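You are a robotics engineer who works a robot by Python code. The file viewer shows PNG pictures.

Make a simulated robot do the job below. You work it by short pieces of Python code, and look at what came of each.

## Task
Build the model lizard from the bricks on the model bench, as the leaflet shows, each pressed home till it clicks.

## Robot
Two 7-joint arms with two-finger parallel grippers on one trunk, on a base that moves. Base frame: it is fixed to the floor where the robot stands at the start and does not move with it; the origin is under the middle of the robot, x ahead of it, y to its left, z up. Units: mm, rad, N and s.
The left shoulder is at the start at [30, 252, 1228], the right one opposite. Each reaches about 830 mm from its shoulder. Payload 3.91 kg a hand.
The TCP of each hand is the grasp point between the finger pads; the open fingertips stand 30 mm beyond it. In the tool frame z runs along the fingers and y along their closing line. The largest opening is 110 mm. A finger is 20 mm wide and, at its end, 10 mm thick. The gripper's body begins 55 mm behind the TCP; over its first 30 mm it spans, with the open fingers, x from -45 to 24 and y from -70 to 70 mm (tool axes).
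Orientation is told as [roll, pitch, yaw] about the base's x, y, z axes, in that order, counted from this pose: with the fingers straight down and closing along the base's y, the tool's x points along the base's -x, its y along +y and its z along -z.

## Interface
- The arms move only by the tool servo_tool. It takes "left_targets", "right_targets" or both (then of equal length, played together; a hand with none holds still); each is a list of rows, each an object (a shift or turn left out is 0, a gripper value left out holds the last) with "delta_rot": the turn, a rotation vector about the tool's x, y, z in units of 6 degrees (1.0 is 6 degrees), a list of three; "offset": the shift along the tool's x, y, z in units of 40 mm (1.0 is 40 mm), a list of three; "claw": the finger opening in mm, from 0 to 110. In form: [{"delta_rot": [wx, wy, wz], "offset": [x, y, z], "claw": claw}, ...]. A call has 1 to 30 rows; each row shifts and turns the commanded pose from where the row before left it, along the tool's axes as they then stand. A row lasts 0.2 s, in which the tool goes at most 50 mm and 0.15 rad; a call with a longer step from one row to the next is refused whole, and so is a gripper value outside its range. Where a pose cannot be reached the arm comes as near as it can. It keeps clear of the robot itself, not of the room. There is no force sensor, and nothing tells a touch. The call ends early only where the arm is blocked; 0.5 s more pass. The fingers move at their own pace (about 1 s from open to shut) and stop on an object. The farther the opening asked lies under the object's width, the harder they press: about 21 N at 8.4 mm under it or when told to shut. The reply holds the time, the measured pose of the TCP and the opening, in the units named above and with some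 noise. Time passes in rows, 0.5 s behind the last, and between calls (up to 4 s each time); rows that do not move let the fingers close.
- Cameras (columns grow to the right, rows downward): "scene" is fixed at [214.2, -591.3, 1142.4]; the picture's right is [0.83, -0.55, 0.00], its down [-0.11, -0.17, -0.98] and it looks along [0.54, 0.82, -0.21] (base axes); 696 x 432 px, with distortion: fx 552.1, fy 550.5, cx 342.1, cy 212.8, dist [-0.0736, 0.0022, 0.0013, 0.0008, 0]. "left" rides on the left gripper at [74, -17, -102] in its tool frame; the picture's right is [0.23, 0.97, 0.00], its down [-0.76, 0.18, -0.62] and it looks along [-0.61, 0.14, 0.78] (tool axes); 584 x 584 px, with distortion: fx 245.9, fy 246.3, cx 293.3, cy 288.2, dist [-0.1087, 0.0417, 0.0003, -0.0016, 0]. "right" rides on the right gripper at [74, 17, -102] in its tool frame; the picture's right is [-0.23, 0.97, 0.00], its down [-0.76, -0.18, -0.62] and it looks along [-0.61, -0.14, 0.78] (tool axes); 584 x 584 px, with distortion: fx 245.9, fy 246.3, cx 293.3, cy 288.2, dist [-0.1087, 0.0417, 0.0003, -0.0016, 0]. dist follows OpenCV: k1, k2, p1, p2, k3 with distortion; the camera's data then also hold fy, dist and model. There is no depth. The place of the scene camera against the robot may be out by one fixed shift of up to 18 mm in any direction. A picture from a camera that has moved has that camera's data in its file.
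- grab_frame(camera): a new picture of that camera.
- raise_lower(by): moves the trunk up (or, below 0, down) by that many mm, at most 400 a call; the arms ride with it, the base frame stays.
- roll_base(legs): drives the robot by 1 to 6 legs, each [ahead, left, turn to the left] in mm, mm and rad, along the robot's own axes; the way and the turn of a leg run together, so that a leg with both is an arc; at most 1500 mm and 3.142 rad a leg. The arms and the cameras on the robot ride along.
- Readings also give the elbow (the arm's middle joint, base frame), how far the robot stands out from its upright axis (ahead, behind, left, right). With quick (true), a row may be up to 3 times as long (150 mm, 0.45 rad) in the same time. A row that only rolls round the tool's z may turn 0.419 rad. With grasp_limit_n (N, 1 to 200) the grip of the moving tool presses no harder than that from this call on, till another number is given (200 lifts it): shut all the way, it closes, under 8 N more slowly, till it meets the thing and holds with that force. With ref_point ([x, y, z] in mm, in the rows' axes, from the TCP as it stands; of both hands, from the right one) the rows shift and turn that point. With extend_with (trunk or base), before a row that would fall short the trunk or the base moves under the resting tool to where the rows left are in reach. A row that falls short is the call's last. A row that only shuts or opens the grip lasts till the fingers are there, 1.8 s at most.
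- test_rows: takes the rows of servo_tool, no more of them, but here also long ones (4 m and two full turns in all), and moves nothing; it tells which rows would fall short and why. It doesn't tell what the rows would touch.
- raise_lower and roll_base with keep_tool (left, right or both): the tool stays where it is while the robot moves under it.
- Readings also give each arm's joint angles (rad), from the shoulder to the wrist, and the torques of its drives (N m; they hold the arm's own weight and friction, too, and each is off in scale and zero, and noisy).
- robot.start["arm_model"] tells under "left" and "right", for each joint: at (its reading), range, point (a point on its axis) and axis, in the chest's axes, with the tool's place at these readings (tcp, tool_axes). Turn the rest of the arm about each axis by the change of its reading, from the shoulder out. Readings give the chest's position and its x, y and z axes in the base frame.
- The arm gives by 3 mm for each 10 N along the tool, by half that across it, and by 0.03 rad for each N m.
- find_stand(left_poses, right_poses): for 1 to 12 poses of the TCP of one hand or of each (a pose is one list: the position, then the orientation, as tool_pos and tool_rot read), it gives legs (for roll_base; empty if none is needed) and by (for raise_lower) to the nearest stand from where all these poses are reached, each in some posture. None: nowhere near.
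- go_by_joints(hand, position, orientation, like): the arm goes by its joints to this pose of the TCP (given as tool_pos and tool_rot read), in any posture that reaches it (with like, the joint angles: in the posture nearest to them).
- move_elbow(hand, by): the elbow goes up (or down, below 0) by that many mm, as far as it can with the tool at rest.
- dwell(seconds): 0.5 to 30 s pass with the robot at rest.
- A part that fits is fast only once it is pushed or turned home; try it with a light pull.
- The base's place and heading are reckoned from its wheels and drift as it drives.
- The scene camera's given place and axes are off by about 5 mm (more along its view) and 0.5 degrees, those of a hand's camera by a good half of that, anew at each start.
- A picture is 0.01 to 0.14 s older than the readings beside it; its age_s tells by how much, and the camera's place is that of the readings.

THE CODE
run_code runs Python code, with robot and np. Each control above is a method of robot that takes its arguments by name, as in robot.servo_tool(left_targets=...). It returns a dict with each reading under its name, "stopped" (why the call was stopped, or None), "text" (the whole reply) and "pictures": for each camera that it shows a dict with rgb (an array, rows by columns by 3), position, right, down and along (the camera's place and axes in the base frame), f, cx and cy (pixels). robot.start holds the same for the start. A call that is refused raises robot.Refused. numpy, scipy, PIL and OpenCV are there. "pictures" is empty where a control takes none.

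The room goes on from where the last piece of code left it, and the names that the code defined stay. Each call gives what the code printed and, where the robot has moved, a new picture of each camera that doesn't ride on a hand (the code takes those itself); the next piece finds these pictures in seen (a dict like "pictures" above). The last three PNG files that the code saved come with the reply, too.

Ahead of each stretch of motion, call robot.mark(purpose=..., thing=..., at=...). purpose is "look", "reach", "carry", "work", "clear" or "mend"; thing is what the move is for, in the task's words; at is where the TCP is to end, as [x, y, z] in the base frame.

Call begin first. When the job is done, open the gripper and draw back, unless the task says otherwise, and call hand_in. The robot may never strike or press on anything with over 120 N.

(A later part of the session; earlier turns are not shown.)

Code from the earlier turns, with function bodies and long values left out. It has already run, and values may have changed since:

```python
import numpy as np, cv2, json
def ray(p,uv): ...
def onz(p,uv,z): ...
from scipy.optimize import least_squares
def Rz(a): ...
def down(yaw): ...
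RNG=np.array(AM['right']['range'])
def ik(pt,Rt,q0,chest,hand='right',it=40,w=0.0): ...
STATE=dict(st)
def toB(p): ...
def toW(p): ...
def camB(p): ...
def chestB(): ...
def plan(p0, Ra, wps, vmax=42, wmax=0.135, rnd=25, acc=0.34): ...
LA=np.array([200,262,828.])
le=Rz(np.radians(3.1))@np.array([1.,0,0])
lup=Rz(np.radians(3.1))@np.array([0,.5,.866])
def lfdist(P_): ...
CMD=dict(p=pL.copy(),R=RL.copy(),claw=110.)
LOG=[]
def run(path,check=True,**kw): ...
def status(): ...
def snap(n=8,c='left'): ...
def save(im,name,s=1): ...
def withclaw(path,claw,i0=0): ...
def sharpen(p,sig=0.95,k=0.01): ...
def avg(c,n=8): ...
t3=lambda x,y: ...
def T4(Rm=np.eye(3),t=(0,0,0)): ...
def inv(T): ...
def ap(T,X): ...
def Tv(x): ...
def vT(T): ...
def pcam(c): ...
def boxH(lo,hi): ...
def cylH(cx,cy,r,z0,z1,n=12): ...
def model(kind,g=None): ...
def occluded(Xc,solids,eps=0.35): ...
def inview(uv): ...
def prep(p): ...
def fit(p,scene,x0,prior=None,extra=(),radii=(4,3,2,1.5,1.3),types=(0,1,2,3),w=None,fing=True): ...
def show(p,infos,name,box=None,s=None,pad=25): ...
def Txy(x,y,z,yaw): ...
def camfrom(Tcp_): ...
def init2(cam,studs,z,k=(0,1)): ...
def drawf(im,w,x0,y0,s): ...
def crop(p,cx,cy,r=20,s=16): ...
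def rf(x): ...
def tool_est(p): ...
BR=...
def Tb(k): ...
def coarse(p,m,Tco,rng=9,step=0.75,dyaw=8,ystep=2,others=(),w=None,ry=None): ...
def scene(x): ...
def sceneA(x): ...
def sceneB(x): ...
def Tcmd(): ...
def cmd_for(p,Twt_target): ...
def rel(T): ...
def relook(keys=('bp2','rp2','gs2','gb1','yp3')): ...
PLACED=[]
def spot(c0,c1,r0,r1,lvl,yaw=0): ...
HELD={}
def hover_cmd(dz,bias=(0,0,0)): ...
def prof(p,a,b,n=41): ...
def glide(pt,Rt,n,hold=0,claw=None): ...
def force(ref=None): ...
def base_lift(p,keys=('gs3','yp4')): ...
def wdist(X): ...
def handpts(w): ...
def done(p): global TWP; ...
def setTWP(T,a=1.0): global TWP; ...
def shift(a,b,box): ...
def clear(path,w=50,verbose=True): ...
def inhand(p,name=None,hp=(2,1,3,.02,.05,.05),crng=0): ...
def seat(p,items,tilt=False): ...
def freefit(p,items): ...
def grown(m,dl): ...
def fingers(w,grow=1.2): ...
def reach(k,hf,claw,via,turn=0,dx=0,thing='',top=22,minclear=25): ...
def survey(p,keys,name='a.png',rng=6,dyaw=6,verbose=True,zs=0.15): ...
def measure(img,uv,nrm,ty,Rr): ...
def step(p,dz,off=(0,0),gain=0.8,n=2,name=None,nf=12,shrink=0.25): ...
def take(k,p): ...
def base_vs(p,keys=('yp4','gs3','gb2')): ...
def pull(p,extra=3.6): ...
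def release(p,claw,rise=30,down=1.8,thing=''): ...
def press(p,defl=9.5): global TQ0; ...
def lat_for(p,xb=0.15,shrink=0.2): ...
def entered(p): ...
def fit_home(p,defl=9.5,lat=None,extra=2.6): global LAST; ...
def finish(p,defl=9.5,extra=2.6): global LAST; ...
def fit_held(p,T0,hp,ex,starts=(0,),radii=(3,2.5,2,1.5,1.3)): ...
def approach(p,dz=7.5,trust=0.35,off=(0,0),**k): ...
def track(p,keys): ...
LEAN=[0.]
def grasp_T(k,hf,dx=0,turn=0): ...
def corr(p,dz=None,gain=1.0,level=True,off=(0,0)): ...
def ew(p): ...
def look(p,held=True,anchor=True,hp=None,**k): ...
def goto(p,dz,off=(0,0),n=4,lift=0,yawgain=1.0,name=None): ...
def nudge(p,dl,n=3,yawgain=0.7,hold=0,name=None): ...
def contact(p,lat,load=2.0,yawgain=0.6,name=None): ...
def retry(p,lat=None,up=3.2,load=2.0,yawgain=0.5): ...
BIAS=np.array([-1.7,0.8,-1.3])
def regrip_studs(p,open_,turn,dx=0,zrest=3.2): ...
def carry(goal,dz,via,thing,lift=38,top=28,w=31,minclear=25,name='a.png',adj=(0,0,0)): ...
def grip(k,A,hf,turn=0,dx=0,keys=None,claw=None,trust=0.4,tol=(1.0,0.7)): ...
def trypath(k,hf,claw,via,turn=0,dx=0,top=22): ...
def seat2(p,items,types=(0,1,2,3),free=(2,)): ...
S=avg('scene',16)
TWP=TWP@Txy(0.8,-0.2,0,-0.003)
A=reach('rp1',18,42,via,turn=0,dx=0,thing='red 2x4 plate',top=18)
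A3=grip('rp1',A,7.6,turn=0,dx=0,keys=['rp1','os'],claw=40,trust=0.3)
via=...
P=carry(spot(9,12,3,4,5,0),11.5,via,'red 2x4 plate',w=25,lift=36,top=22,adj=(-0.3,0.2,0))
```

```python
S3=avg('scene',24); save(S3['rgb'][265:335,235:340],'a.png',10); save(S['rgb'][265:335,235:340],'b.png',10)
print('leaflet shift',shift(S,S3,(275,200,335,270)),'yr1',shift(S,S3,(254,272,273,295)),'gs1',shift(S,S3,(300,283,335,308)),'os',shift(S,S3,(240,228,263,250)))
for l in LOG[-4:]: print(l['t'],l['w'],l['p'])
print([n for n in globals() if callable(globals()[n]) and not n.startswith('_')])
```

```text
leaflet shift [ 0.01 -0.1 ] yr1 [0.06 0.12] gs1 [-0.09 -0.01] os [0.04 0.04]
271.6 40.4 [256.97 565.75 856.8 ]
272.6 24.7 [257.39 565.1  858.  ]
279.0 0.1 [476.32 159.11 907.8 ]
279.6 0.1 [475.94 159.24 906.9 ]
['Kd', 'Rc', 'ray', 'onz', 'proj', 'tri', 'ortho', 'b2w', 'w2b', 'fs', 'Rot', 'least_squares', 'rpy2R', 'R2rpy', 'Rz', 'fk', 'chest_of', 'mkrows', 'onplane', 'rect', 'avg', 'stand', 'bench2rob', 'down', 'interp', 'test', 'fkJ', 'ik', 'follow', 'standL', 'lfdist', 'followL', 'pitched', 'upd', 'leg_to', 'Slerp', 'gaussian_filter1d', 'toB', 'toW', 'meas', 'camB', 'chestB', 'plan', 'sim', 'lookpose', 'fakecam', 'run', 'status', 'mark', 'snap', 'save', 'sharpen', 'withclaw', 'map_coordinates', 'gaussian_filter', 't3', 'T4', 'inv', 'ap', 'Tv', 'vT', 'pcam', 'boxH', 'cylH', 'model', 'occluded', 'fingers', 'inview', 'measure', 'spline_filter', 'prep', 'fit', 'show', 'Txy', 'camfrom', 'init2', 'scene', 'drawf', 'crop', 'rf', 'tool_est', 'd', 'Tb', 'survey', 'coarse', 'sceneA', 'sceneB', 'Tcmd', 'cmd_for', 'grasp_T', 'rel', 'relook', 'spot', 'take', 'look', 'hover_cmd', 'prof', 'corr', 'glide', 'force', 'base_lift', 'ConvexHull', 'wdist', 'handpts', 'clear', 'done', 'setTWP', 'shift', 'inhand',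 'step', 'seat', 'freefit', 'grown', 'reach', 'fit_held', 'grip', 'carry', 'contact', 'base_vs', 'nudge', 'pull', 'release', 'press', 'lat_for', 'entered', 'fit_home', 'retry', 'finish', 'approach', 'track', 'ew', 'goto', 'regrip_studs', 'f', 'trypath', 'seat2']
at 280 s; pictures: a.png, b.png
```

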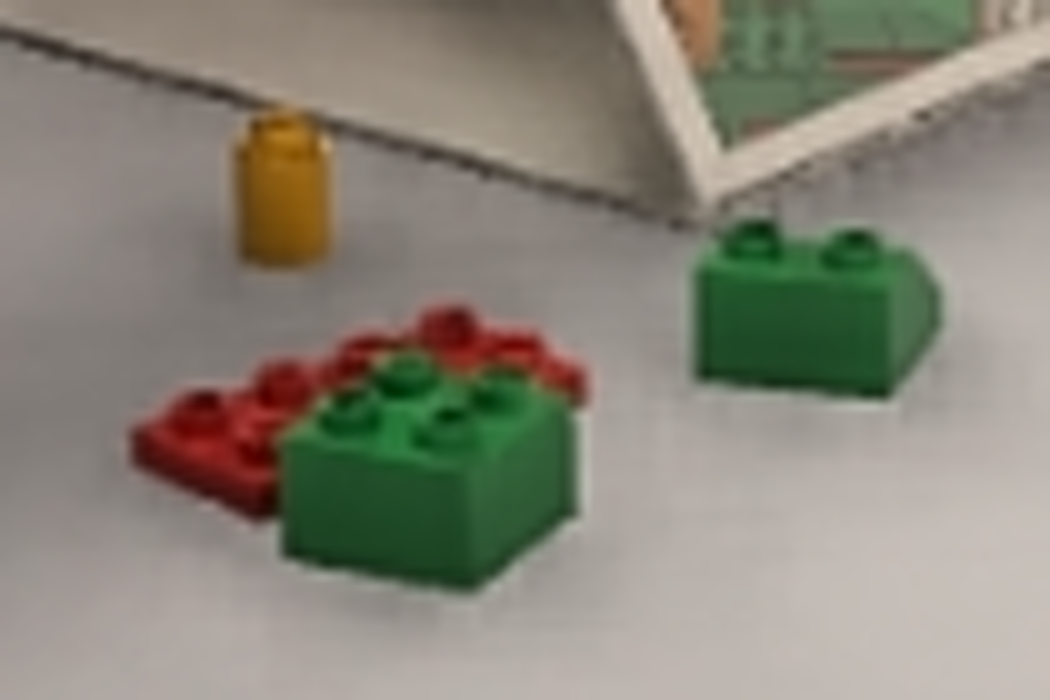

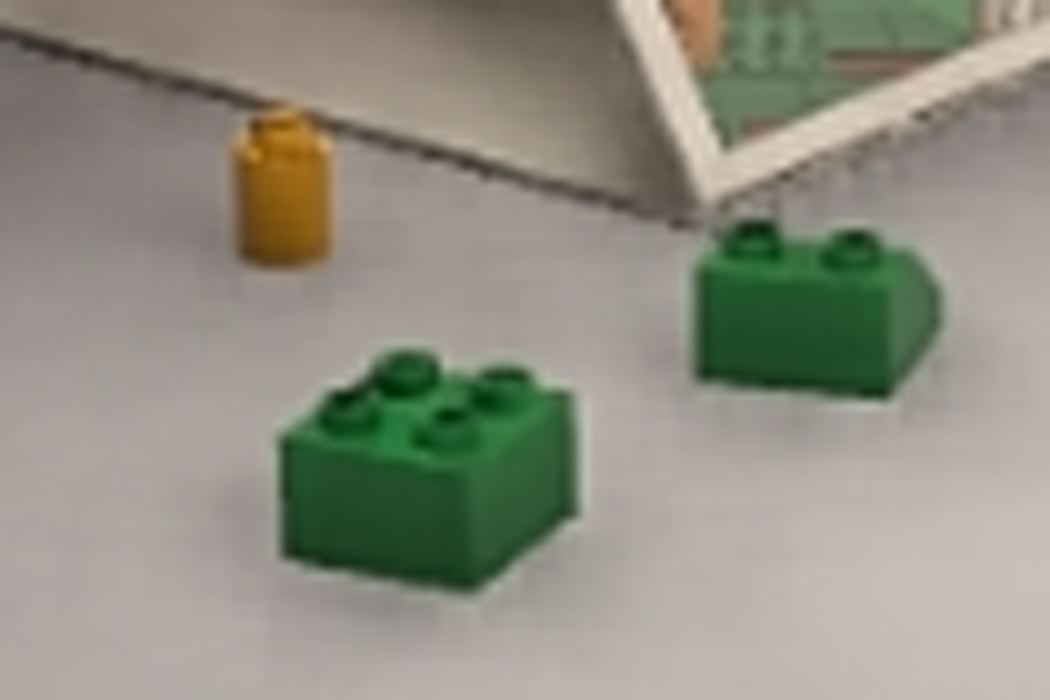

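```python
Sb=camB(dict(S3))
f2=lambda x,y,z: onz(Sb,235+x/10-0.5,265+y/10-0.5,z)
try:
    g=np.array([f2(*q,840.2) for q in [(350,402),(408,365),(505,381),(448,420)]]); print(g,g.mean(0))
    r=np.array([f2(*q,827.4) for q in [(203,402),(285,375),(365,349),(448,322),(265,447),(517,347)]]); print(r)
except Exception as e: print(e)
```

```text
onz() takes 3 positional arguments but 4 were given
at 280 s; pictures: none, as the robot has not moved
```

```python
f2=lambda L,z: onz(Sb,np.array([[235+x/10-0.5,265+y/10-0.5] for x,y in L]),z)
g=f2([(350,402),(408,365),(505,381),(448,420)],840.2); print(g,g.mean(0))
r=f2([(203,402),(285,375),(365,349),(448,322),(265,447),(517,347)],827.4); print(r)
off=np.array([84.3,211.4])-g.mean(0)[:2]
mod=np.array([[-24,8],[-8,8],[8,8],[24,8],[-24,-8],[24,-8]],float)
res=least_squares(lambda x:(mod@Rz(x[2])[:2,:2].T+x[:2]-r[:,:2]-off).ravel(),[100,250,0]); print(off,res.x,np.degrees(res.x[2]),res.fun.round(1))
```

```text
[[ 98.7  237.14 840.2 ]
 [114.78 241.36 840.2 ]
 [119.34 225.4  840.2 ]
 [102.85 220.81 840.2 ]] [108.92 231.18 840.2 ]
[[106.72 278.65 827.4 ]
 [122.66 277.28 827.4 ]
 [138.5  275.8  827.4 ]
 [155.36 274.22 827.4 ]
 [100.14 257.64 827.4 ]
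 [154.39 257.8  827.4 ]]
[-24.62 -19.78] [104.84 247.79  -0.06] -3.626917222367325 [-0.7 -1.6 -0.7 -1.2 -0.6 -0.7 -1.4 -0.2  4.9  3.5 -1.5  0.3]
at 280 s; pictures: none, as the robot has not moved
```

```python
HELD.clear(); BR['rp1'][1:]=[105.5,248.7,np.radians(-5)]
MEND=[True]
def mark(purpose,thing,p): robot.mark(purpose='mend' if MEND[0] else purpose,thing=thing,at=[round(float(x),1) for x in toW(p)])
A=reach('rp1',30,40,[((400,160,916),down(-4)),((215,175,912),down(-4))],turn=0,dx=-12,thing='red 2x4 plate',top=14)
inf=survey(A,['rp1','gb1'],name='a.png',rng=7)
save(A['rgb'],'b.png',2)
```

```text
rows 12 hand clear 28 arm clear 67 wall 204 ik err 0 margin 0.17 q [ 0.79  1.81 -1.59  2.33  0.97 -0.8   1.45]
t 282.4 tcp [118.41 248.67 877.5 ] err [-0.74  1.82 -3.3 ] rot err mrad [-3.7  3.3 -0.7] w 40.0 q [ 0.82  1.82 -1.63  2.33  0.97 -0.79  1.44] tq [ 1.09 11.57  3.41  2.98  0.14 -0.15 -0.12] elbow [  85.  455. 1296.] chest [ 222.5 -216.1 1259.8]
plane dz -0.04 tilt [-0.01  0.07] mad 0.18
  rp1 [106.   248.23] yaw -4.4 n 161 mad 0.18 moved [ 0.5  -0.47]
  gb1 [ 85.99 212.74] yaw 16.3 n 144 mad 0.18 moved [2.16 1.32]
at 282 s; pictures: scene, a.png, b.png
```

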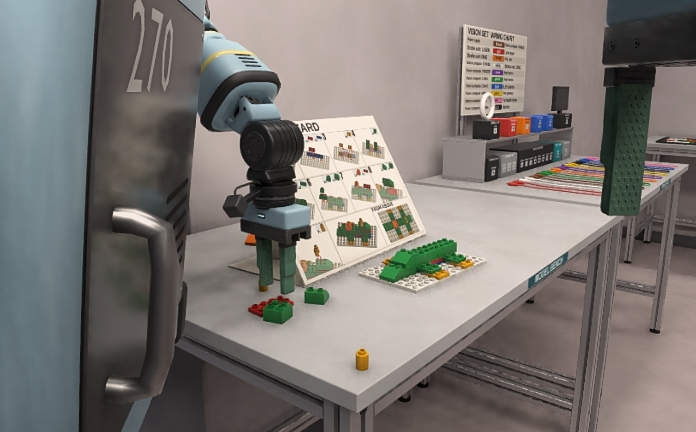

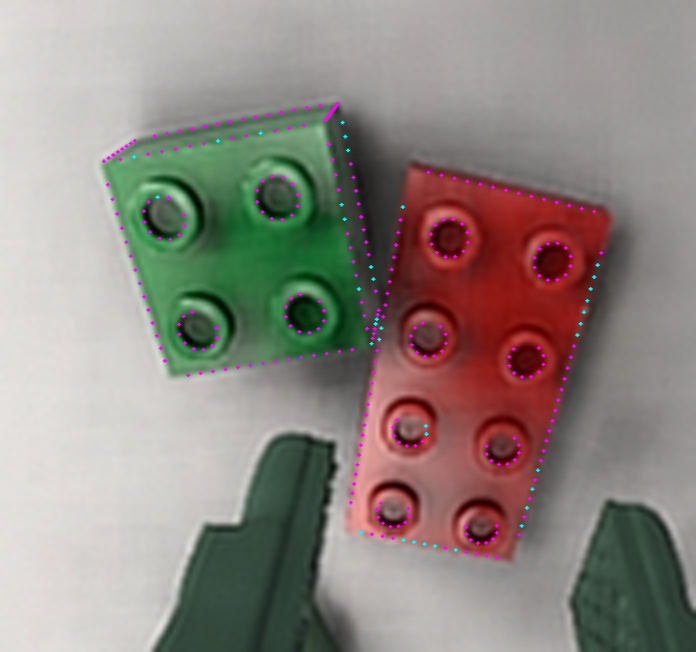

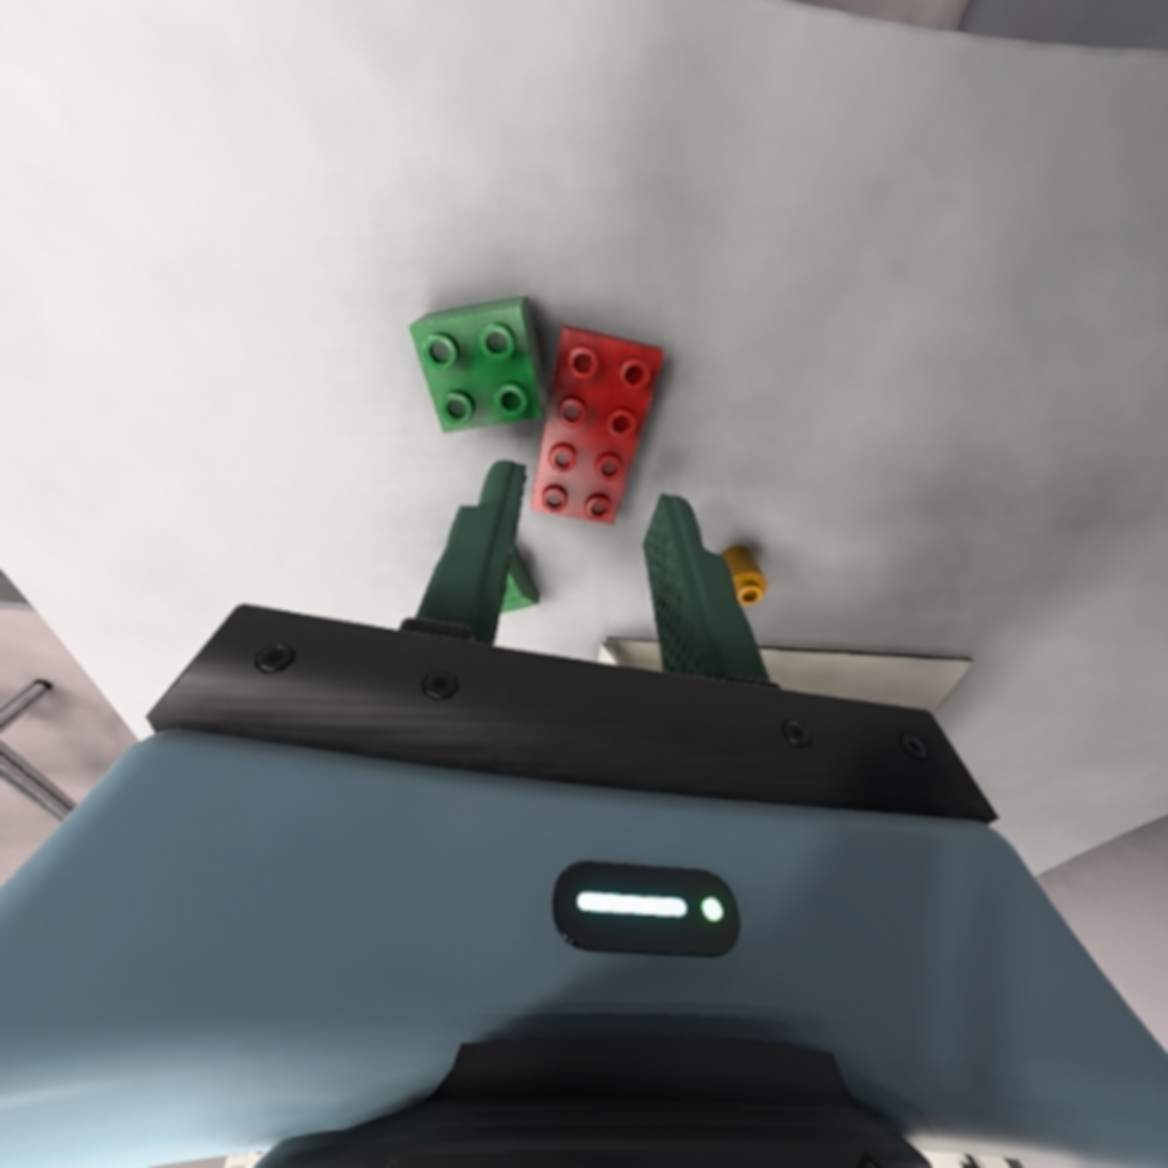

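```python
A3=grip('rp1',A,1.6,turn=0,dx=-11,keys=['rp1','gb1'],claw=40,trust=0.3,tol=(1.8,0.9)); status()
save(A3['rgb'][130:330,180:400],'a.png',4)
```

```text
before closing, off by [-2.62  0.91 -0.55]
w 31.0
plane dz 0.30 tilt [-0.02 -0.1 ] mad 0.19
  rp1 [105.86 249.11] yaw -4.5 n 161 mad 0.24 moved [0.56 1.14]
  gb1 [ 85.82 213.08] yaw 16.3 n 139 mad 0.17 moved [0.56 0.6 ]
brick in tool [-11.42   0.33 -34.86  -2.12   3.75  -0.08]
t 284.6 tcp [117.53 248.53 853.1 ] err [ 0.98  1.6  -0.36] rot err mrad [-2.8 -0.7 -2.3] w 31.0 q [ 0.8   1.74 -1.67  2.28  0.88 -0.77  1.52] tq [ 1.97 11.31  2.99  2.83  0.02 -0.18 -0.1 ] elbow [  98.  445. 1276.] chest [ 222.2 -216.2 1259.8]
at 285 s; pictures: scene, a.png
```

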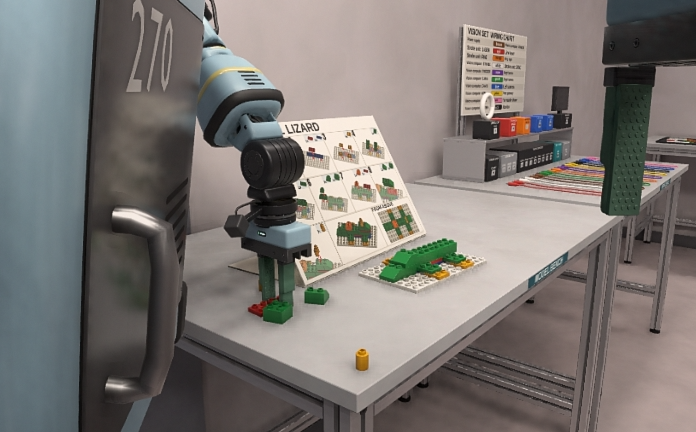

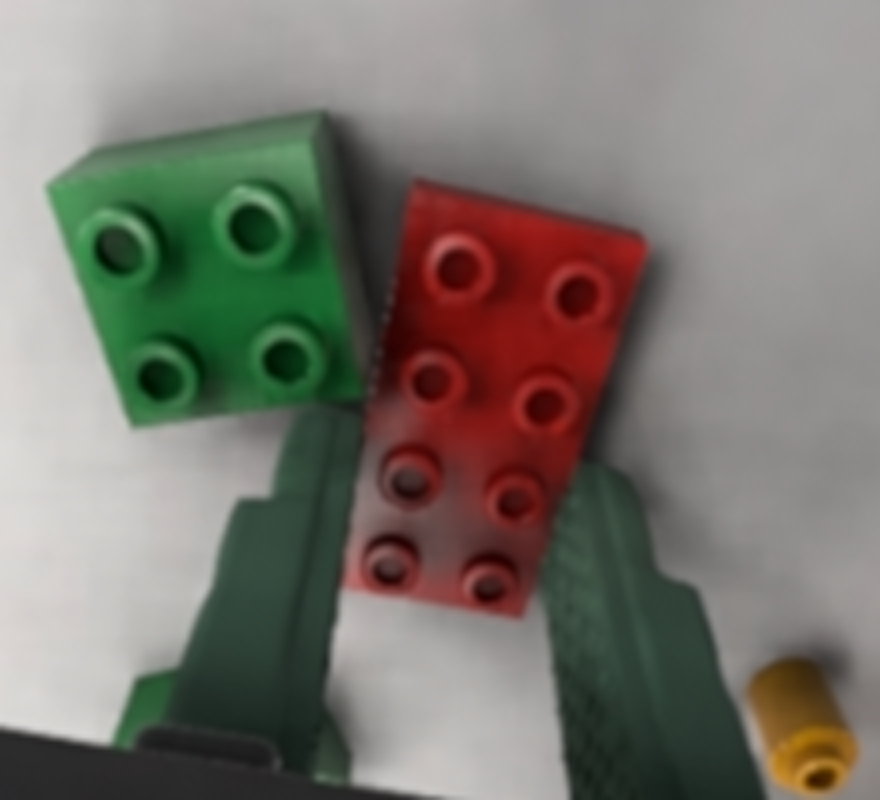

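```python
MEND[0]=False
via=[(CMD['p']+[1,3,38],CMD['R']),((185,175,912),down(-45)),((320,150,925),down(-120))]
P=carry(spot(9,12,3,4,5,180),11.5,via,'red 2x4 plate',w=31,lift=0,top=20,adj=(-0.3,0,0))
save(P['rgb'],'b.png',2)
```

```text
rows 31 hand clear 30 arm clear 67 wall 204 ik err 0 margin 0.16 q [ 1.17  1.06 -1.19  0.83  1.45 -1.33 -2.72]
base n 596 mad 0.21 | tool [167.5   65.86  76.76] | vis-cmd [ 1.5   2.03 -2.95] | base by readings [-3.   -0.08 -0.3   2.72  0.1  -3.67]
held n 127 mad 0.17 grow -0.12 w 31.0 slip [ 0.02  0.05  0.03 -0.66 -1.64  0.94] 
   BRICK vs GOAL [-2.9  -1.3   9.93  4.95  1.82  8.93]
offset u,v [2.99 1.07]
t 291.6 tcp [466.5  160.89 900.4 ] err [-0.12  0.62 -3.11] rot err mrad [-3.2 -3.5  3.8] w 31.0 q [ 1.15  1.04 -1.19  0.79  1.45 -1.32 -2.73] tq [13.28  9.34  4.99  1.44  0.11 -0.06 -0.1 ] elbow [ 193.  274. 1170.] chest [ 219.7 -214.4 1261.8]
at 292 s; pictures: scene, a.png, b.png
```

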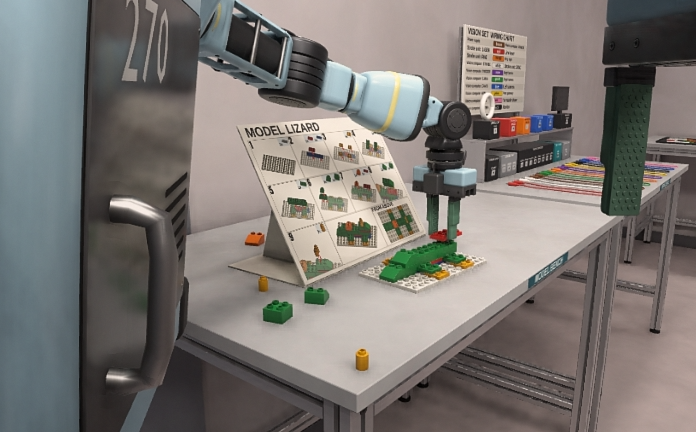

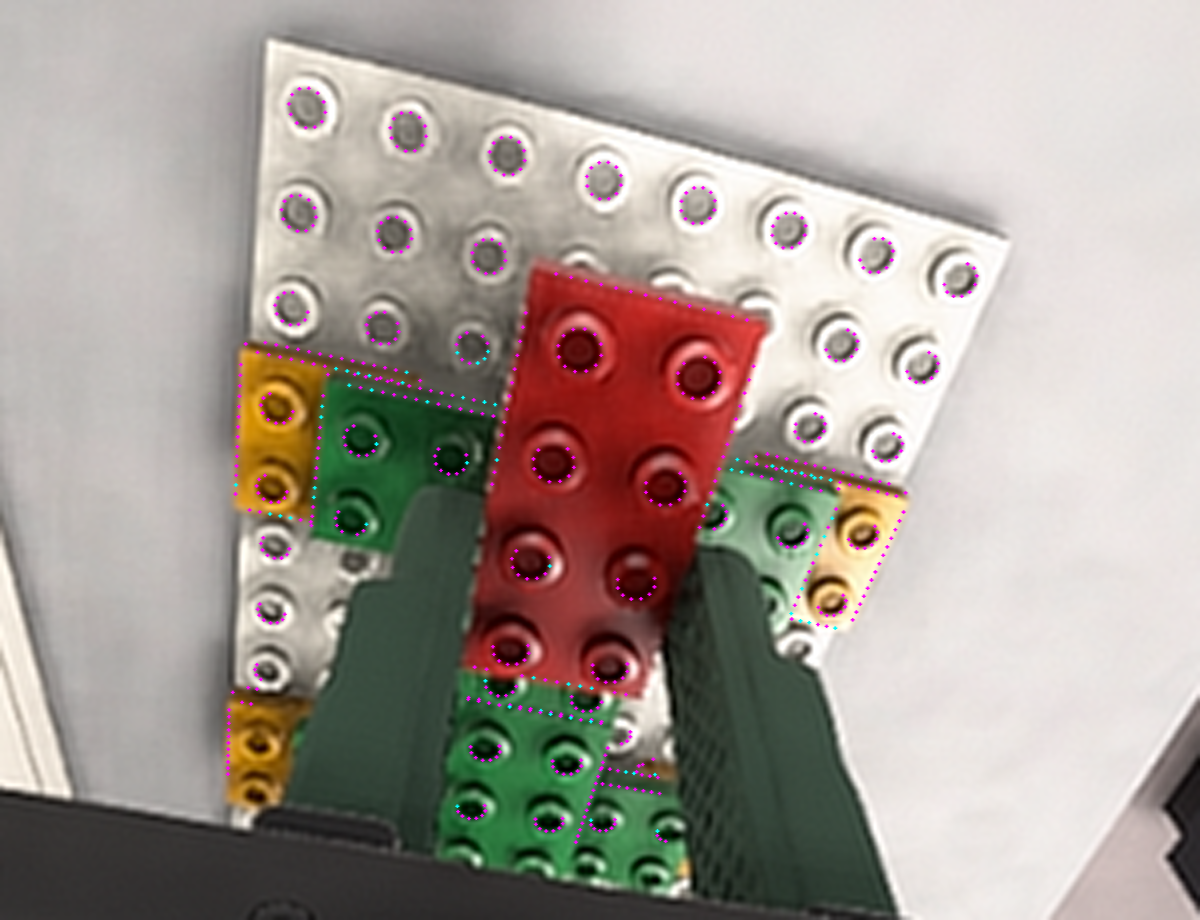

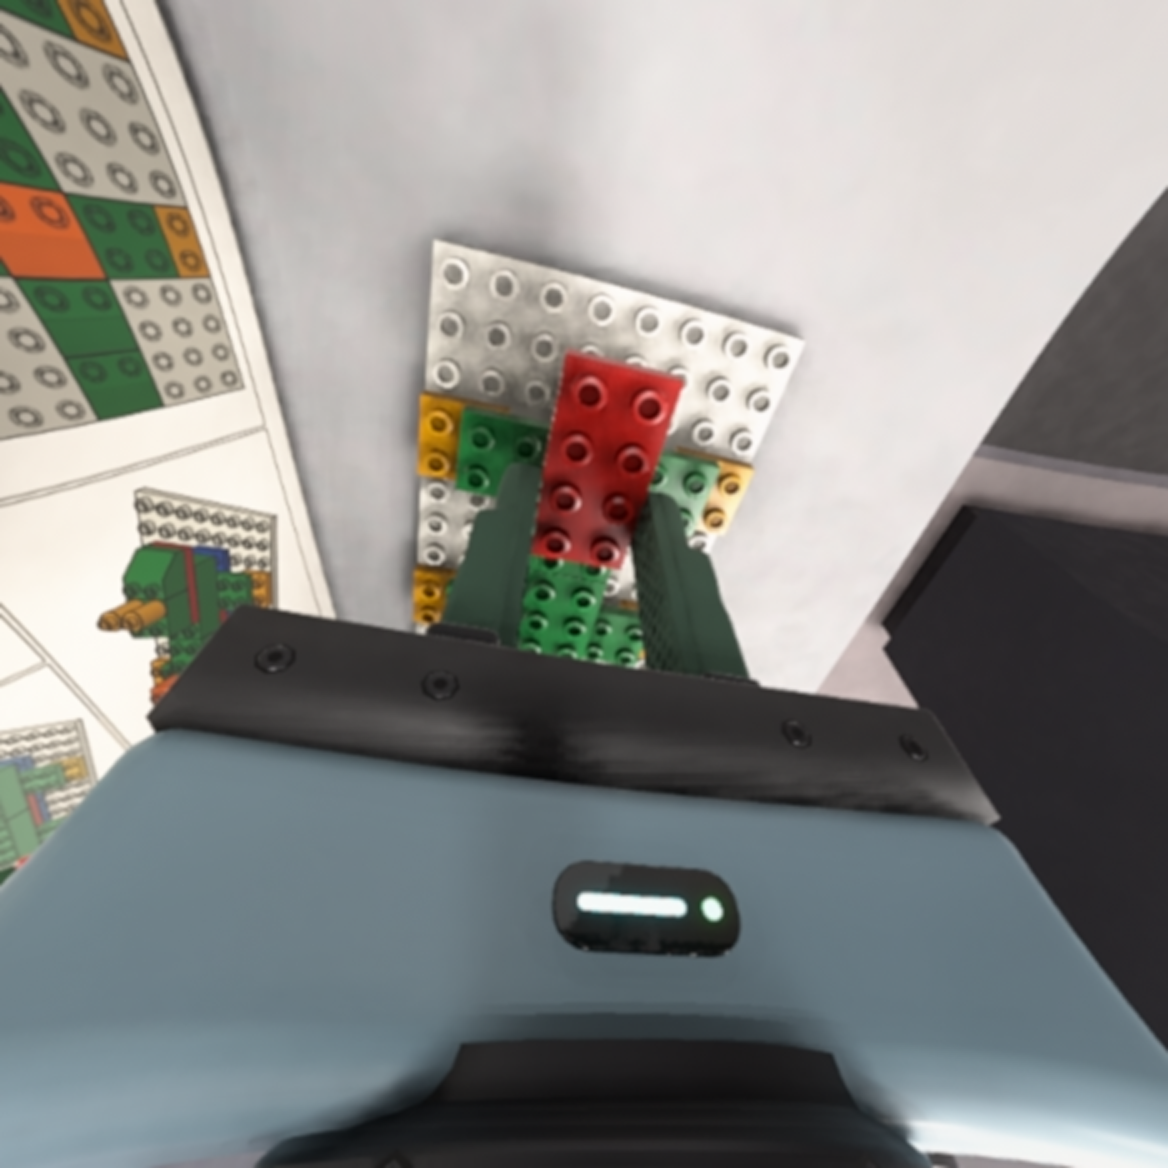

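```python
P=nudge(P,[-2.1,-0.2,-5.3],6,yawgain=0.6); status()
```

```text
cmd [-2.1 -0.2 -5.3] -> offset u,v [1.5  0.09] z 6.22 rot [ 1.1  -1.52  2.63] vis-cmd [ 2.18  1.19 -1.31]
t 292.9 tcp [464.3  159.28 897.3 ] err [-0.26 -0.77 -0.92] rot err mrad [-3.  -1.8  5.1] w 31.0 q [ 1.15  1.03 -1.19  0.79  1.45 -1.32 -2.74] tq [13.07  8.13  4.71  1.02 -0.04 -0.11 -0.11] elbow [ 188.  269. 1167.] chest [ 219.7 -214.5 1261.8]
at 293 s; pictures: scene
```

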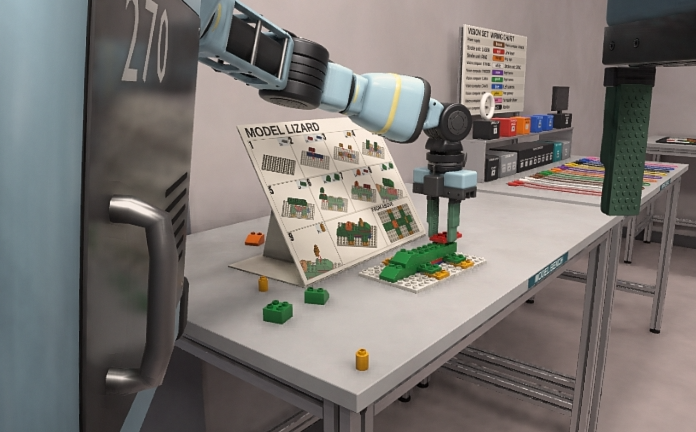

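```python
P=nudge(P,[-1.25,-0.05,-1.3],3,yawgain=0.5); status()
```

```text
cmd [-1.25 -0.05 -1.3 ] -> offset u,v [-0.82 -0.15] z 4.26 rot [ 1.05 -1.7   3.47] vis-cmd [ 1.12  0.99 -1.98]
t 293.7 tcp [462.5  159.22 895.8 ] err [-0.81 -0.77 -1.12] rot err mrad [-3.6 -1.7  4.4] w 31.0 q [ 1.14  1.04 -1.19  0.81  1.45 -1.31 -2.73] tq [13.26  9.22  4.72  1.17  0.01 -0.09 -0.12] elbow [ 187.  274. 1166.] chest [ 219.7 -214.4 1261.8]
at 294 s; pictures: scene
```

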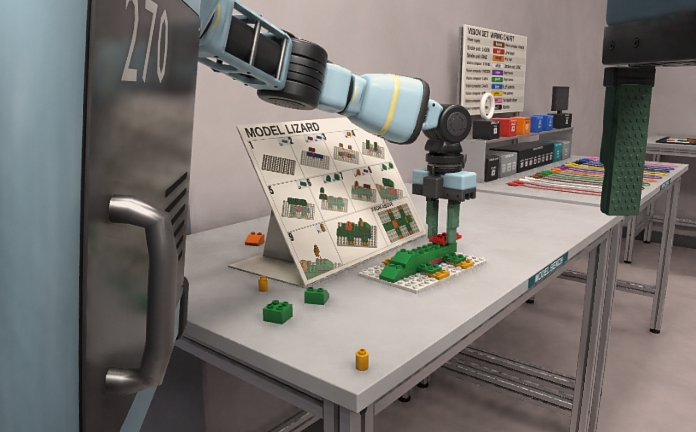

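```python
ok=fit_home(P,11.0,lat=np.array([0.55,0.1]),extra=3.0); P=LAST; print(ok); status()
save(P['rgb'][130:330,200:400],'a.png',5)
```

```text
lateral [0.55 0.1 ]
contact: lat [0.55 0.1 ] -> offset u,v [-0.13 -0.17] z 2.82 rot [ 1.13 -1.4  -3.61] vis-cmd [ 1.25  0.94 -0.16]
press: tool [164.39  64.43  66.22] dropped 3.48 vis-cmd [ 1.04  1.01 10.34] F 24.8 w 31.1 brick [ 0.18  0.16 -0.61  2.35  2.32 -1.54]
  seat rp1 dz 0.09 tilt [-0. -0.] sd 0.06 n 161 mad 0.27
pull: hand moved against base [ 0.    0.04 -0.19] base by readings [-2.35  0.46  0.65  3.25  2.05 -9.5 ] brick [-0.07  0.08 -0.17  0.81  0.42  0.17] F -1.8
True
t 296.7 tcp [463.61 159.08 890.2 ] err [-0.24 -1.02 -2.82] rot err mrad [-6.4 -4.2 -3.5] w 31.0 q [ 1.13  1.03 -1.18  0.79  1.44 -1.31 -2.75] tq [14.66  8.64  4.78  1.01 -0.02 -0.29 -0.18] elbow [ 188.  273. 1162.] chest [ 218.1 -213.  1261.4]
at 297 s; pictures: scene, a.png
```

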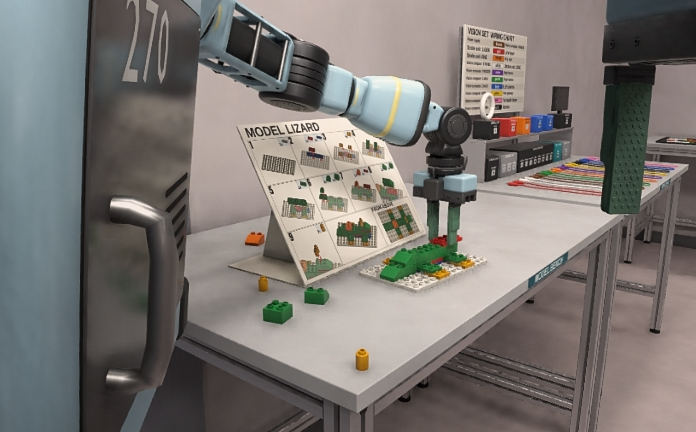

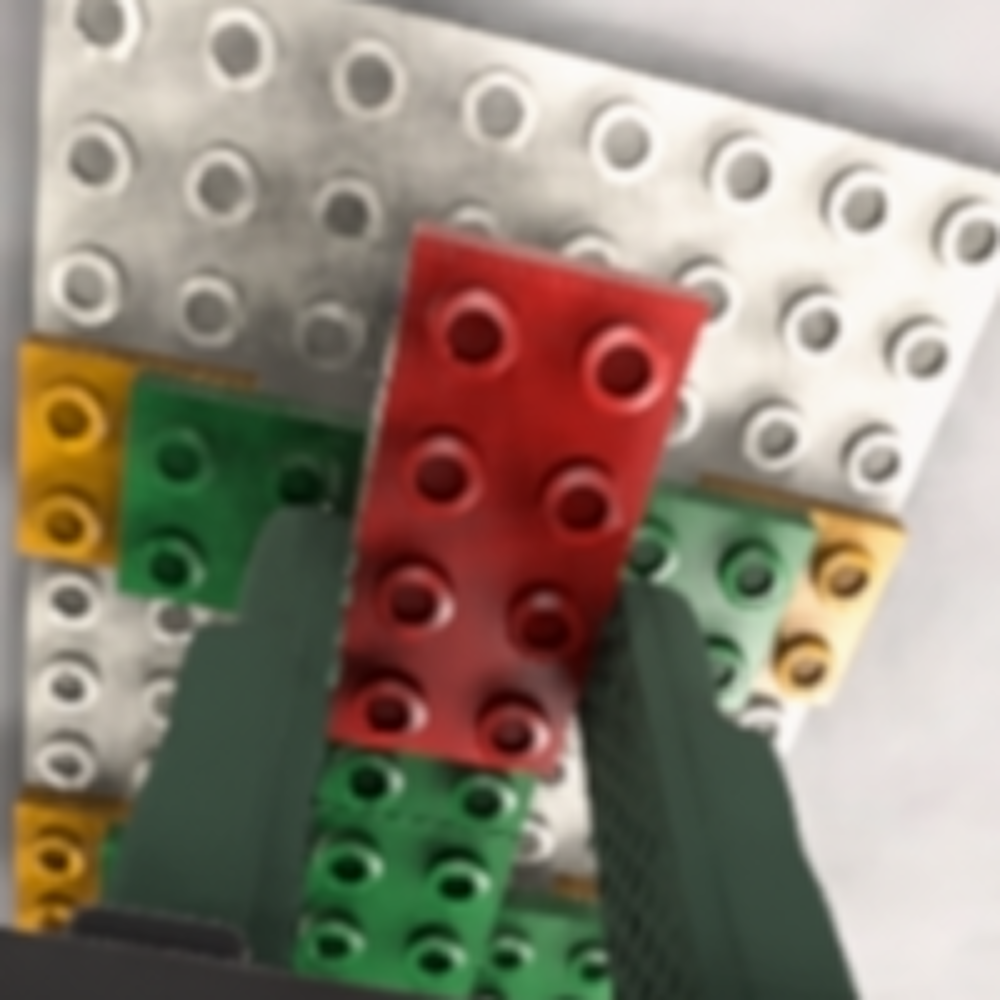

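```python
run(glide(CMD['p']+[0,0,1.6],CMD['R'],2)); P2=look(snap(16),name=None); print('hand against base',P2['Tpt'][:3,3]-P['Tpt'][:3,3]); P=P2
seat(P,[('rp1','p4',HELD['goal'])],tilt=True); seat(P,[('rp1','p4',HELD['goal'])]+[x for x in PLACED if x[0] in('gp1','gp2','gB1','gB2','yp3','yp4')]); status()
```

```text
base n 579 mad 0.20 | tool [164.42  64.47  66.06] | vis-cmd [ 1.08  1.05 -4.77] | base by readings [ -3.11   1.68   3.11   3.52   1.67 -10.04]
held n 128 mad 0.14 grow -0.15 w 31.0 slip [-0.02  0.08 -0.   -0.79 -0.83 -0.75] 
   BRICK vs GOAL [-0.09  0.08 -0.16  0.74  0.03 -0.23]
hand against base [0.03 0.   0.02]
  seat rp1 dz -0.26 tilt [-11.26  -2.37] sd 0.07 n 160 mad 0.24
  seat rp1 dz -0.27 tilt [-0. -0.] sd 0.06 n 151 mad 0.20
  seat yp4 dz -0.00 tilt [0. 0.] sd 0.10 n 53 mad 0.17
  seat yp3 dz -0.14 tilt [-0.  0.] sd 0.10 n 60 mad 0.17
  seat gp2 dz 0.57 tilt [ 0. -0.] sd 0.13 n 47 mad 0.24
  seat gp1 dz 0.32 tilt [0. 0.] sd 0.12 n 59 mad 0.24
  seat gB1 dz -0.15 tilt [ 0. -0.] sd 0.14 n 19 mad 0.21
  seat gB2 dz -0.08 tilt [0. 0.] sd 0.12 n 30 mad 0.18
t 297.2 tcp [463.05 161.25 892.5 ] err [-0.81  1.16 -2.12] rot err mrad [-4.4 -4.4 -3.5] w 31.0 q [ 1.13  1.03 -1.18  0.79  1.44 -1.31 -2.74] tq [13.99  9.91  5.39  1.33  0.06 -0.32 -0.12] elbow [ 190.  274. 1168.] chest [ 217.8 -212.9 1261.6]
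at 297 s; pictures: scene
```

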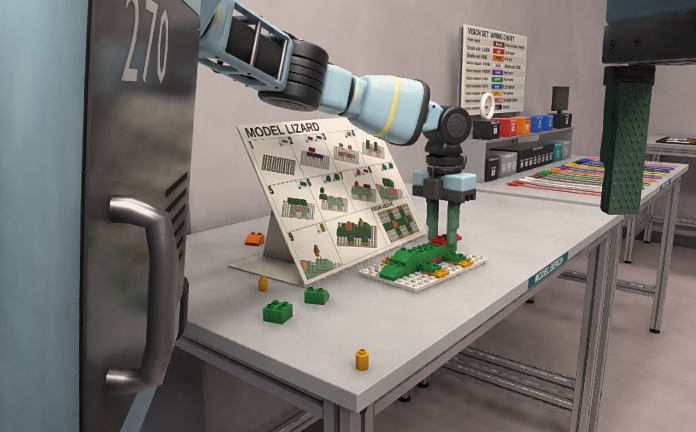

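```python
via=[(CMD['p']+[0,0,24],CMD['R']),((300,150,918),down(-110)),((175,160,905),down(-50)),((95,250,897),down(-10)),((90,440,895),down(0)),((150,560,895),down(10)),((260,565,897),down(18))]
for L in(0,):
    LEAN[0]=L; trypath('os',29,46,via,0,-2,12)
T=grasp_T('os',9,-2,0); tp,tR=T[:3,3]-BIAS,T[:3,:3]
wps=[(np.array(v[0],float),v[1]) for v in via]+[(tp+[0,0,32],tR),(tp,tR)]
path=plan(CMD['p'],CMD['R'],wps,rnd=24); q=np.array(STATE['left_joint angles']); ch=chestB(); hp0=handpts(46)
for pp,RR,_ in path:
    q,e1,e2,pts=ik(pp,RR,q,ch,hand='left',w=0,it=20); arm=np.r_[np.linspace(pts[3],pts[5],10),np.linspace(pts[5],pp-100*RR[:,2],4)]; H_=pp+hp0@RR.T
    print(pp.round(),'arm %.0f hand %.0f wedge %.0f'%((lfdist(arm)-np.r_[np.linspace(62,55,10),[55,50,45,45]]).min(),lfdist(H_).min(),wdist(H_).min()),'elbow',pts[3].round(),q)
```

```text
rows 38 hand clear 7 arm clear 20 wall 79 ik err 0 margin 0.00 q [-1.15  1.9  -0.62  0.92  0.48  0.81  2.64]
os every row is in reach
[463. 160. 907.] arm 96 hand 96 wedge 97 elbow [ 189.  278. 1172.] [ 1.16  1.05 -1.18  0.83  1.44 -1.34 -2.72]
[457. 160. 918.] arm 89 hand 101 wedge 103 elbow [ 187.  291. 1178.] [ 1.15  1.1  -1.17  0.91  1.44 -1.36 -2.62]
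[440. 159. 919.] arm 77 hand 102 wedge 104 elbow [ 182.  310. 1181.] [ 1.12  1.15 -1.17  1.04  1.44 -1.35 -2.41]
[424. 158. 918.] arm 69 hand 101 wedge 103 elbow [ 177.  325. 1185.] [ 1.09  1.2  -1.17  1.15  1.45 -1.33 -2.21]
[407. 157. 918.] arm 65 hand 101 wedge 103 elbow [ 172.  338. 1190.] [ 1.06  1.24 -1.17  1.26  1.45 -1.32 -2.02]
[391. 156. 918.] arm 64 hand 102 wedge 103 elbow [ 167.  350. 1194.] [ 1.04  1.28 -1.17  1.35  1.45 -1.3  -1.83]
[374. 155. 918.] arm 64 hand 103 wedge 104 elbow [ 163.  360. 1199.] [ 1.01  1.32 -1.18  1.44  1.45 -1.28 -1.64]
[358. 154. 918.] arm 64 hand 97 wedge 99 elbow [ 159.  369. 1204.] [ 0.99  1.35 -1.18  1.52  1.44 -1.27 -1.45]
[341. 153. 918.] arm 65 hand 93 wedge 94 elbow [ 155.  377. 1209.] [ 0.98  1.38 -1.19  1.59  1.43 -1.25 -1.27]
[325. 152. 918.] arm 67 hand 89 wedge 90 elbow [ 151.  384. 1213.] [ 0.96  1.41 -1.19  1.67  1.42 -1.24 -1.09]
[308. 151. 918.] arm 69 hand 88 wedge 89 elbow [ 147.  390. 1218.] [ 0.95  1.44 -1.2   1.74  1.41 -1.22 -0.9 ]
[292. 151. 917.] arm 70 hand 86 wedge 88 elbow [ 144.  396. 1222.] [ 0.93  1.46 -1.21  1.8   1.4  -1.2  -0.72]
[276. 152. 916.] arm 71 hand 86 wedge 87 elbow [ 140.  401. 1227.] [ 0.91  1.49 -1.22  1.86  1.38 -1.18 -0.54]
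[260. 153. 914.] arm 73 hand 86 wedge 88 elbow [ 137.  406. 1231.] [ 0.9   1.51 -1.23  1.92  1.36 -1.17 -0.37]
[245. 154. 912.] arm 75 hand 86 wedge 87 elbow [ 134.  410. 1235.] [ 0.88  1.53 -1.24  1.98  1.34 -1.15 -0.19]
[229. 156. 911.] arm 77 hand 83 wedge 85 elbow [ 131.  414. 1238.] [ 0.87  1.55 -1.25  2.03  1.31 -1.13 -0.01]
[213. 157. 909.] arm 79 hand 84 wedge 84 elbow [ 128.  417. 1242.] [ 0.85  1.56 -1.26  2.09  1.28 -1.12  0.17]
[197. 158. 907.] arm 80 hand 94 wedge 84 elbow [ 126.  420. 1245.] [ 0.84  1.58 -1.28  2.14  1.25 -1.1   0.35]
[182. 160. 906.] arm 82 hand 88 wedge 86 elbow [ 124.  422. 1247.] [ 0.82  1.59 -1.29  2.19  1.21 -1.09  0.53]
[166. 170. 904.] arm 86 hand 78 wedge 77 elbow [ 118.  429. 1256.] [ 0.8   1.63 -1.32  2.24  1.18 -1.06  0.7 ]
[151. 187. 903.] arm 89 hand 70 wedge 59 elbow [ 110.  437. 1269.] [ 0.78  1.68 -1.35  2.29  1.14 -1.    0.85]
[136. 204. 901.] arm 93 hand 64 wedge 50 elbow [ 102.  444. 1282.] [ 0.75  1.73 -1.39  2.33  1.09 -0.95  1.01]
[121. 221. 900.] arm 95 hand 59 wedge 46 elbow [  93.  450. 1295.] [ 0.73  1.78 -1.44  2.37  1.03 -0.89  1.16]
[106. 238. 898.] arm 94 hand 46 wedge 35 elbow [  85.  455. 1307.] [ 0.72  1.83 -1.5   2.4   0.97 -0.84  1.32]
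[ 95. 263. 897.] arm 86 hand 46 wedge 43 elbow [  73.  460. 1323.] [ 0.7   1.89 -1.57  2.41  0.92 -0.76  1.42]
[ 94. 303. 896.] arm 68 hand 49 wedge 44 elbow [  58.  464. 1347.] [ 0.67  1.98 -1.64  2.37  0.91 -0.62  1.37]
[ 93. 344. 896.] arm 58 hand 57 wedge 45 elbow [  47.  465. 1366.] [ 0.63  2.04 -1.71  2.31  0.94 -0.48  1.31]
[ 91. 385. 896.] arm 48 hand 61 wedge 47 elbow [  43.  461. 1381.] [ 0.57  2.08 -1.76  2.24  0.99 -0.34  1.23]
[ 91. 426. 895.] arm 47 hand 60 wedge 50 elbow [  50.  452. 1390.] [ 0.46  2.09 -1.78  2.15  1.09 -0.18  1.14]
[102. 464. 895.] arm 49 hand 57 wedge 39 elbow [ 101.  409. 1389.] [ 0.02  2.06 -1.59  2.03  1.29  0.13  1.08]
[121. 501. 895.] arm 52 hand 73 wedge 16 elbow [ 130.  385. 1371.] [-0.28  2.04 -1.47  1.88  1.16  0.34  1.34]
[139. 538. 895.] arm 63 hand 103 wedge 27 elbow [ 140.  382. 1352.] [-0.41  2.   -1.43  1.72  1.06  0.47  1.54]
[167. 560. 895.] arm 67 hand 120 wedge 44 elbow [ 146.  381. 1336.] [-0.52  1.96 -1.37  1.57  0.96  0.56  1.75]
[207. 563. 896.] arm 60 hand 113 wedge 44 elbow [ 153.  374. 1324.] [-0.64  1.96 -1.24  1.44  0.84  0.62  1.98]
[248. 564. 897.] arm 56 hand 101 wedge 43 elbow [ 159.  370. 1309.] [-0.76  1.94 -1.11  1.28  0.74  0.69  2.21]
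[287. 554. 895.] arm 45 hand 85 wedge 31 elbow [ 164.  365. 1295.] [-0.89  1.93 -0.95  1.14  0.64  0.74  2.4 ]
[324. 540. 891.] arm 29 hand 71 wedge 14 elbow [ 169.  360. 1277.] [-1.04  1.92 -0.76  1.    0.54  0.8   2.57]
[335. 536. 873.] arm 19 hand 76 wedge 6 elbow [ 164.  369. 1259.] [-1.15  1.87 -0.56  0.9   0.39  0.8   2.68]
[335. 536. 860.] arm 17 hand 83 wedge 3 elbow [ 151.  388. 1249.] [-1.15  1.78 -0.37  0.86  0.12  0.77  2.81]
at 297 s; pictures: scene
```

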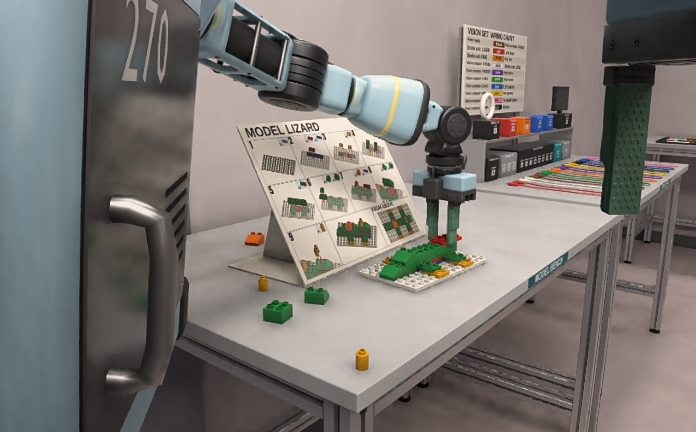

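```python
S4=avg('scene',12); Sb=camB(dict(S4))
o=onz(Sb,np.array([[190+757/12-.5,215+212/12-.5],[190+835/12-.5,215+222/12-.5]]),840.2); true=ap(Tb('os'),[[8,8,23.2],[8,-8,23.2]]); off=(true-o).mean(0); print('offset',off)
c=onz(Sb,np.array([[262.8,255.3],[227.7,265.8],[293,259.5]]),820)+off; print('prop rear-left foot, base rear-left',c)
# rear-left edge of the prop: ray through upper point, in the plane u=const
v=ray(Sb,np.array([[269.9,214.5],[271.5,205]])); oo=Sb['position']+off
print([oo+w*((c[0,0]-oo[0])/w[0]) for w in v]); print(LA,le,lup,LA+300*lup)
def evalpath(wps,q=None,w=46,show_=False,**kw):
    path=plan(CMD['p'],CMD['R'],wps,rnd=24,**kw); q=np.array(STATE['left_joint angles']) if q is None else q; ch=chestB(); hp0=handpts(w); out=[]
    for pp,RR,_ in path:
        q0=q; q,e1,e2,pts=ik(pp,RR,q,ch,hand='left',w=0,it=20); arm=np.r_[np.linspace(pts[3],pts[5],10),np.linspace(pts[5],pp-100*RR[:,2],4)]; H_=pp+hp0@RR.T
        out.append([(lfdist(arm)-np.r_[np.linspace(62,55,10),[55,50,45,45]]).min(),lfdist(H_).min(),wdist(H_).min(),np.minimum(q-RNG[:,0],RNG[:,1]-q).min(),-np.abs(q-q0).max(),722-62-arm[:,1].max()])
        if show_: print(pp.round(),np.array(out[-1]).round(2),pts[3].round(),q)
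    return len(path),np.array(out).min(0).round(2),pts[3].round(),q
head=[(CMD['p']+[0,0,24],CMD['R']),(np.array([300,150,918.]),down(-110)),(np.array([175,160,905.]),down(-50)),(np.array([98,250,897.]),down(-10))]
for a,b,y1,y2 in [((105,430),(150,545),-6,-6),((100,440),(160,555),-10,-10),((100,450),(175,560),-10,-20),((100,440),(150,550),-25,-25),((105,450),(190,560),-6,0),((100,450),(160,560),10,21)]:
    wps=head+[(np.r_[a,895.],down(y1)),(np.r_[b,895.],down(y2)),(np.array([270,565,897.]),down(15)),(tp+[0,0,32],tR),(tp,tR)]
    print(a,b,y1,y2,evalpath(wps))
```

```text
offset [-47.7  -42.81   0.  ]
prop rear-left foot, base rear-left [[270.33 443.99 820.  ]
 [177.25 443.67 820.  ]
 [288.12 374.7  820.  ]]
[array([270.33, 419.33, 909.8 ]), array([270.33, 413.98, 929.92])]
[200. 262. 828.] [1.   0.05 0.  ] [-0.03  0.5   0.87] [ 191.89  411.78 1087.8 ]
(105, 430) (150, 545) -6 -6 (38, array([16.74, 41.43,  3.25,  0.  , -0.46, 98.75]), array([ 151.,  388., 1249.]), array([-1.15,  1.78, -0.37,  0.86,  0.12,  0.77,  2.81]))
(100, 440) (160, 555) -10 -10 (39, array([16.74, 41.42,  3.25,  0.  , -0.54, 96.62]), array([ 151.,  388., 1249.]), array([-1.15,  1.78, -0.37,  0.86,  0.12,  0.77,  2.81]))
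(100, 450) (175, 560) -10 -20 (41, array([16.74, 40.19,  3.25,  0.  , -0.5 , 95.56]), array([ 151.,  388., 1249.]), array([-1.15,  1.78, -0.37,  0.86,  0.12,  0.77,  2.81]))
(100, 440) (150, 550) -25 -25 (41, array([16.74, 35.61,  3.25,  0.  , -0.43, 96.47]), array([ 151.,  388., 1249.]), array([-1.15,  1.78, -0.37,  0.86,  0.12,  0.77,  2.81]))
(105, 450) (190, 560) -6 0 (38, array([16.74, 41.3 , -3.76,  0.  , -0.51, 96.37]), array([ 151.,  388., 1249.]), array([-1.15,  1.78, -0.37,  0.86,  0.12,  0.77,  2.81]))
(100, 450) (160, 560) 10 21 (38, array([16.74, 43.39,  3.25,  0.  , -0.49, 96.05]), array([ 151.,  388., 1249.]), array([-1.15,  1.78, -0.37,  0.86,  0.12,  0.77,  2.81]))
at 297 s; pictures: none, as the robot has not moved
```

```python
def dl(yaw,lean): return down(yaw)@Tv([0,0,0,0,-np.radians(lean),0])[:3,:3]
for L,a,b in [(-8,(75,440),(135,555)),(-12,(60,440),(120,555)),(-16,(45,440),(110,555)),(-12,(62,430),(135,550))]:
    wps=head[:3]+[(np.array([90,250,897.]),dl(-10,L/3)),(np.r_[a,897.],dl(0,L)),(np.r_[b,897.],dl(8,L)),(np.array([260,565,897.]),dl(15,L/3)),(tp+[0,0,32],tR),(tp,tR)]
    print(L,a,b,evalpath(wps))
q=np.array([1.2,2.1,-2.2,1.0,2.2,-0.7,0.0])
for q1 in (0.8,1.2,1.6,2.0):
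    q,e1,e2,pts=ik(tp,tR,np.array([q1,2.1,-2.2,1.0,2.2,-0.7,0.0]),chestB(),hand='left',w=0,it=60); arm=np.r_[np.linspace(pts[3],pts[5],10)]
    print(q,round(e1,1),pts[3].round(),(lfdist(arm)-np.linspace(62,55,10)).min().round())
```

```text
-8 (75, 440) (135, 555) (39, array([30.66, 46.55,  3.25,  0.12, -0.37, 93.85]), array([ 113.,  433., 1238.]), array([ 0.96,  1.6 , -1.97,  0.86,  2.52, -0.83, -0.  ]))
-12 (60, 440) (120, 555) (39, array([30.65, 46.33,  3.25,  0.12, -0.33, 92.48]), array([ 113.,  433., 1238.]), array([ 0.96,  1.6 , -1.96,  0.86,  2.52, -0.83, -0.  ]))
-16 (45, 440) (110, 555) (40, array([30.65, 44.71,  3.25,  0.13, -0.28, 91.26]), array([ 113.,  433., 1238.]), array([ 0.96,  1.6 , -1.96,  0.86,  2.52, -0.83, -0.  ]))
-12 (62, 430) (135, 550) (39, array([30.64, 45.61,  3.25,  0.13, -0.32, 93.13]), array([ 113.,  433., 1238.]), array([ 0.95,  1.6 , -1.95,  0.86,  2.52, -0.83, -0.  ]))
[ 0.77  1.6  -1.78  0.86  2.54 -0.83 -0.01] 0.0 [ 114.  432. 1239.] 30.0
[ 1.14  1.6  -2.13  0.86  2.5  -0.84  0.  ] 0.0 [ 112.  434. 1238.] 31.0
[ 1.57  1.62 -2.51  0.86  2.44 -0.85  0.03] 0.0 [ 108.  437. 1235.] 32.0
[ 1.64  1.62 -2.57  0.86  2.42 -0.86  0.04] 0.1 [ 107.  438. 1234.] 32.0
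at 297 s; pictures: none, as the robot has not moved
```

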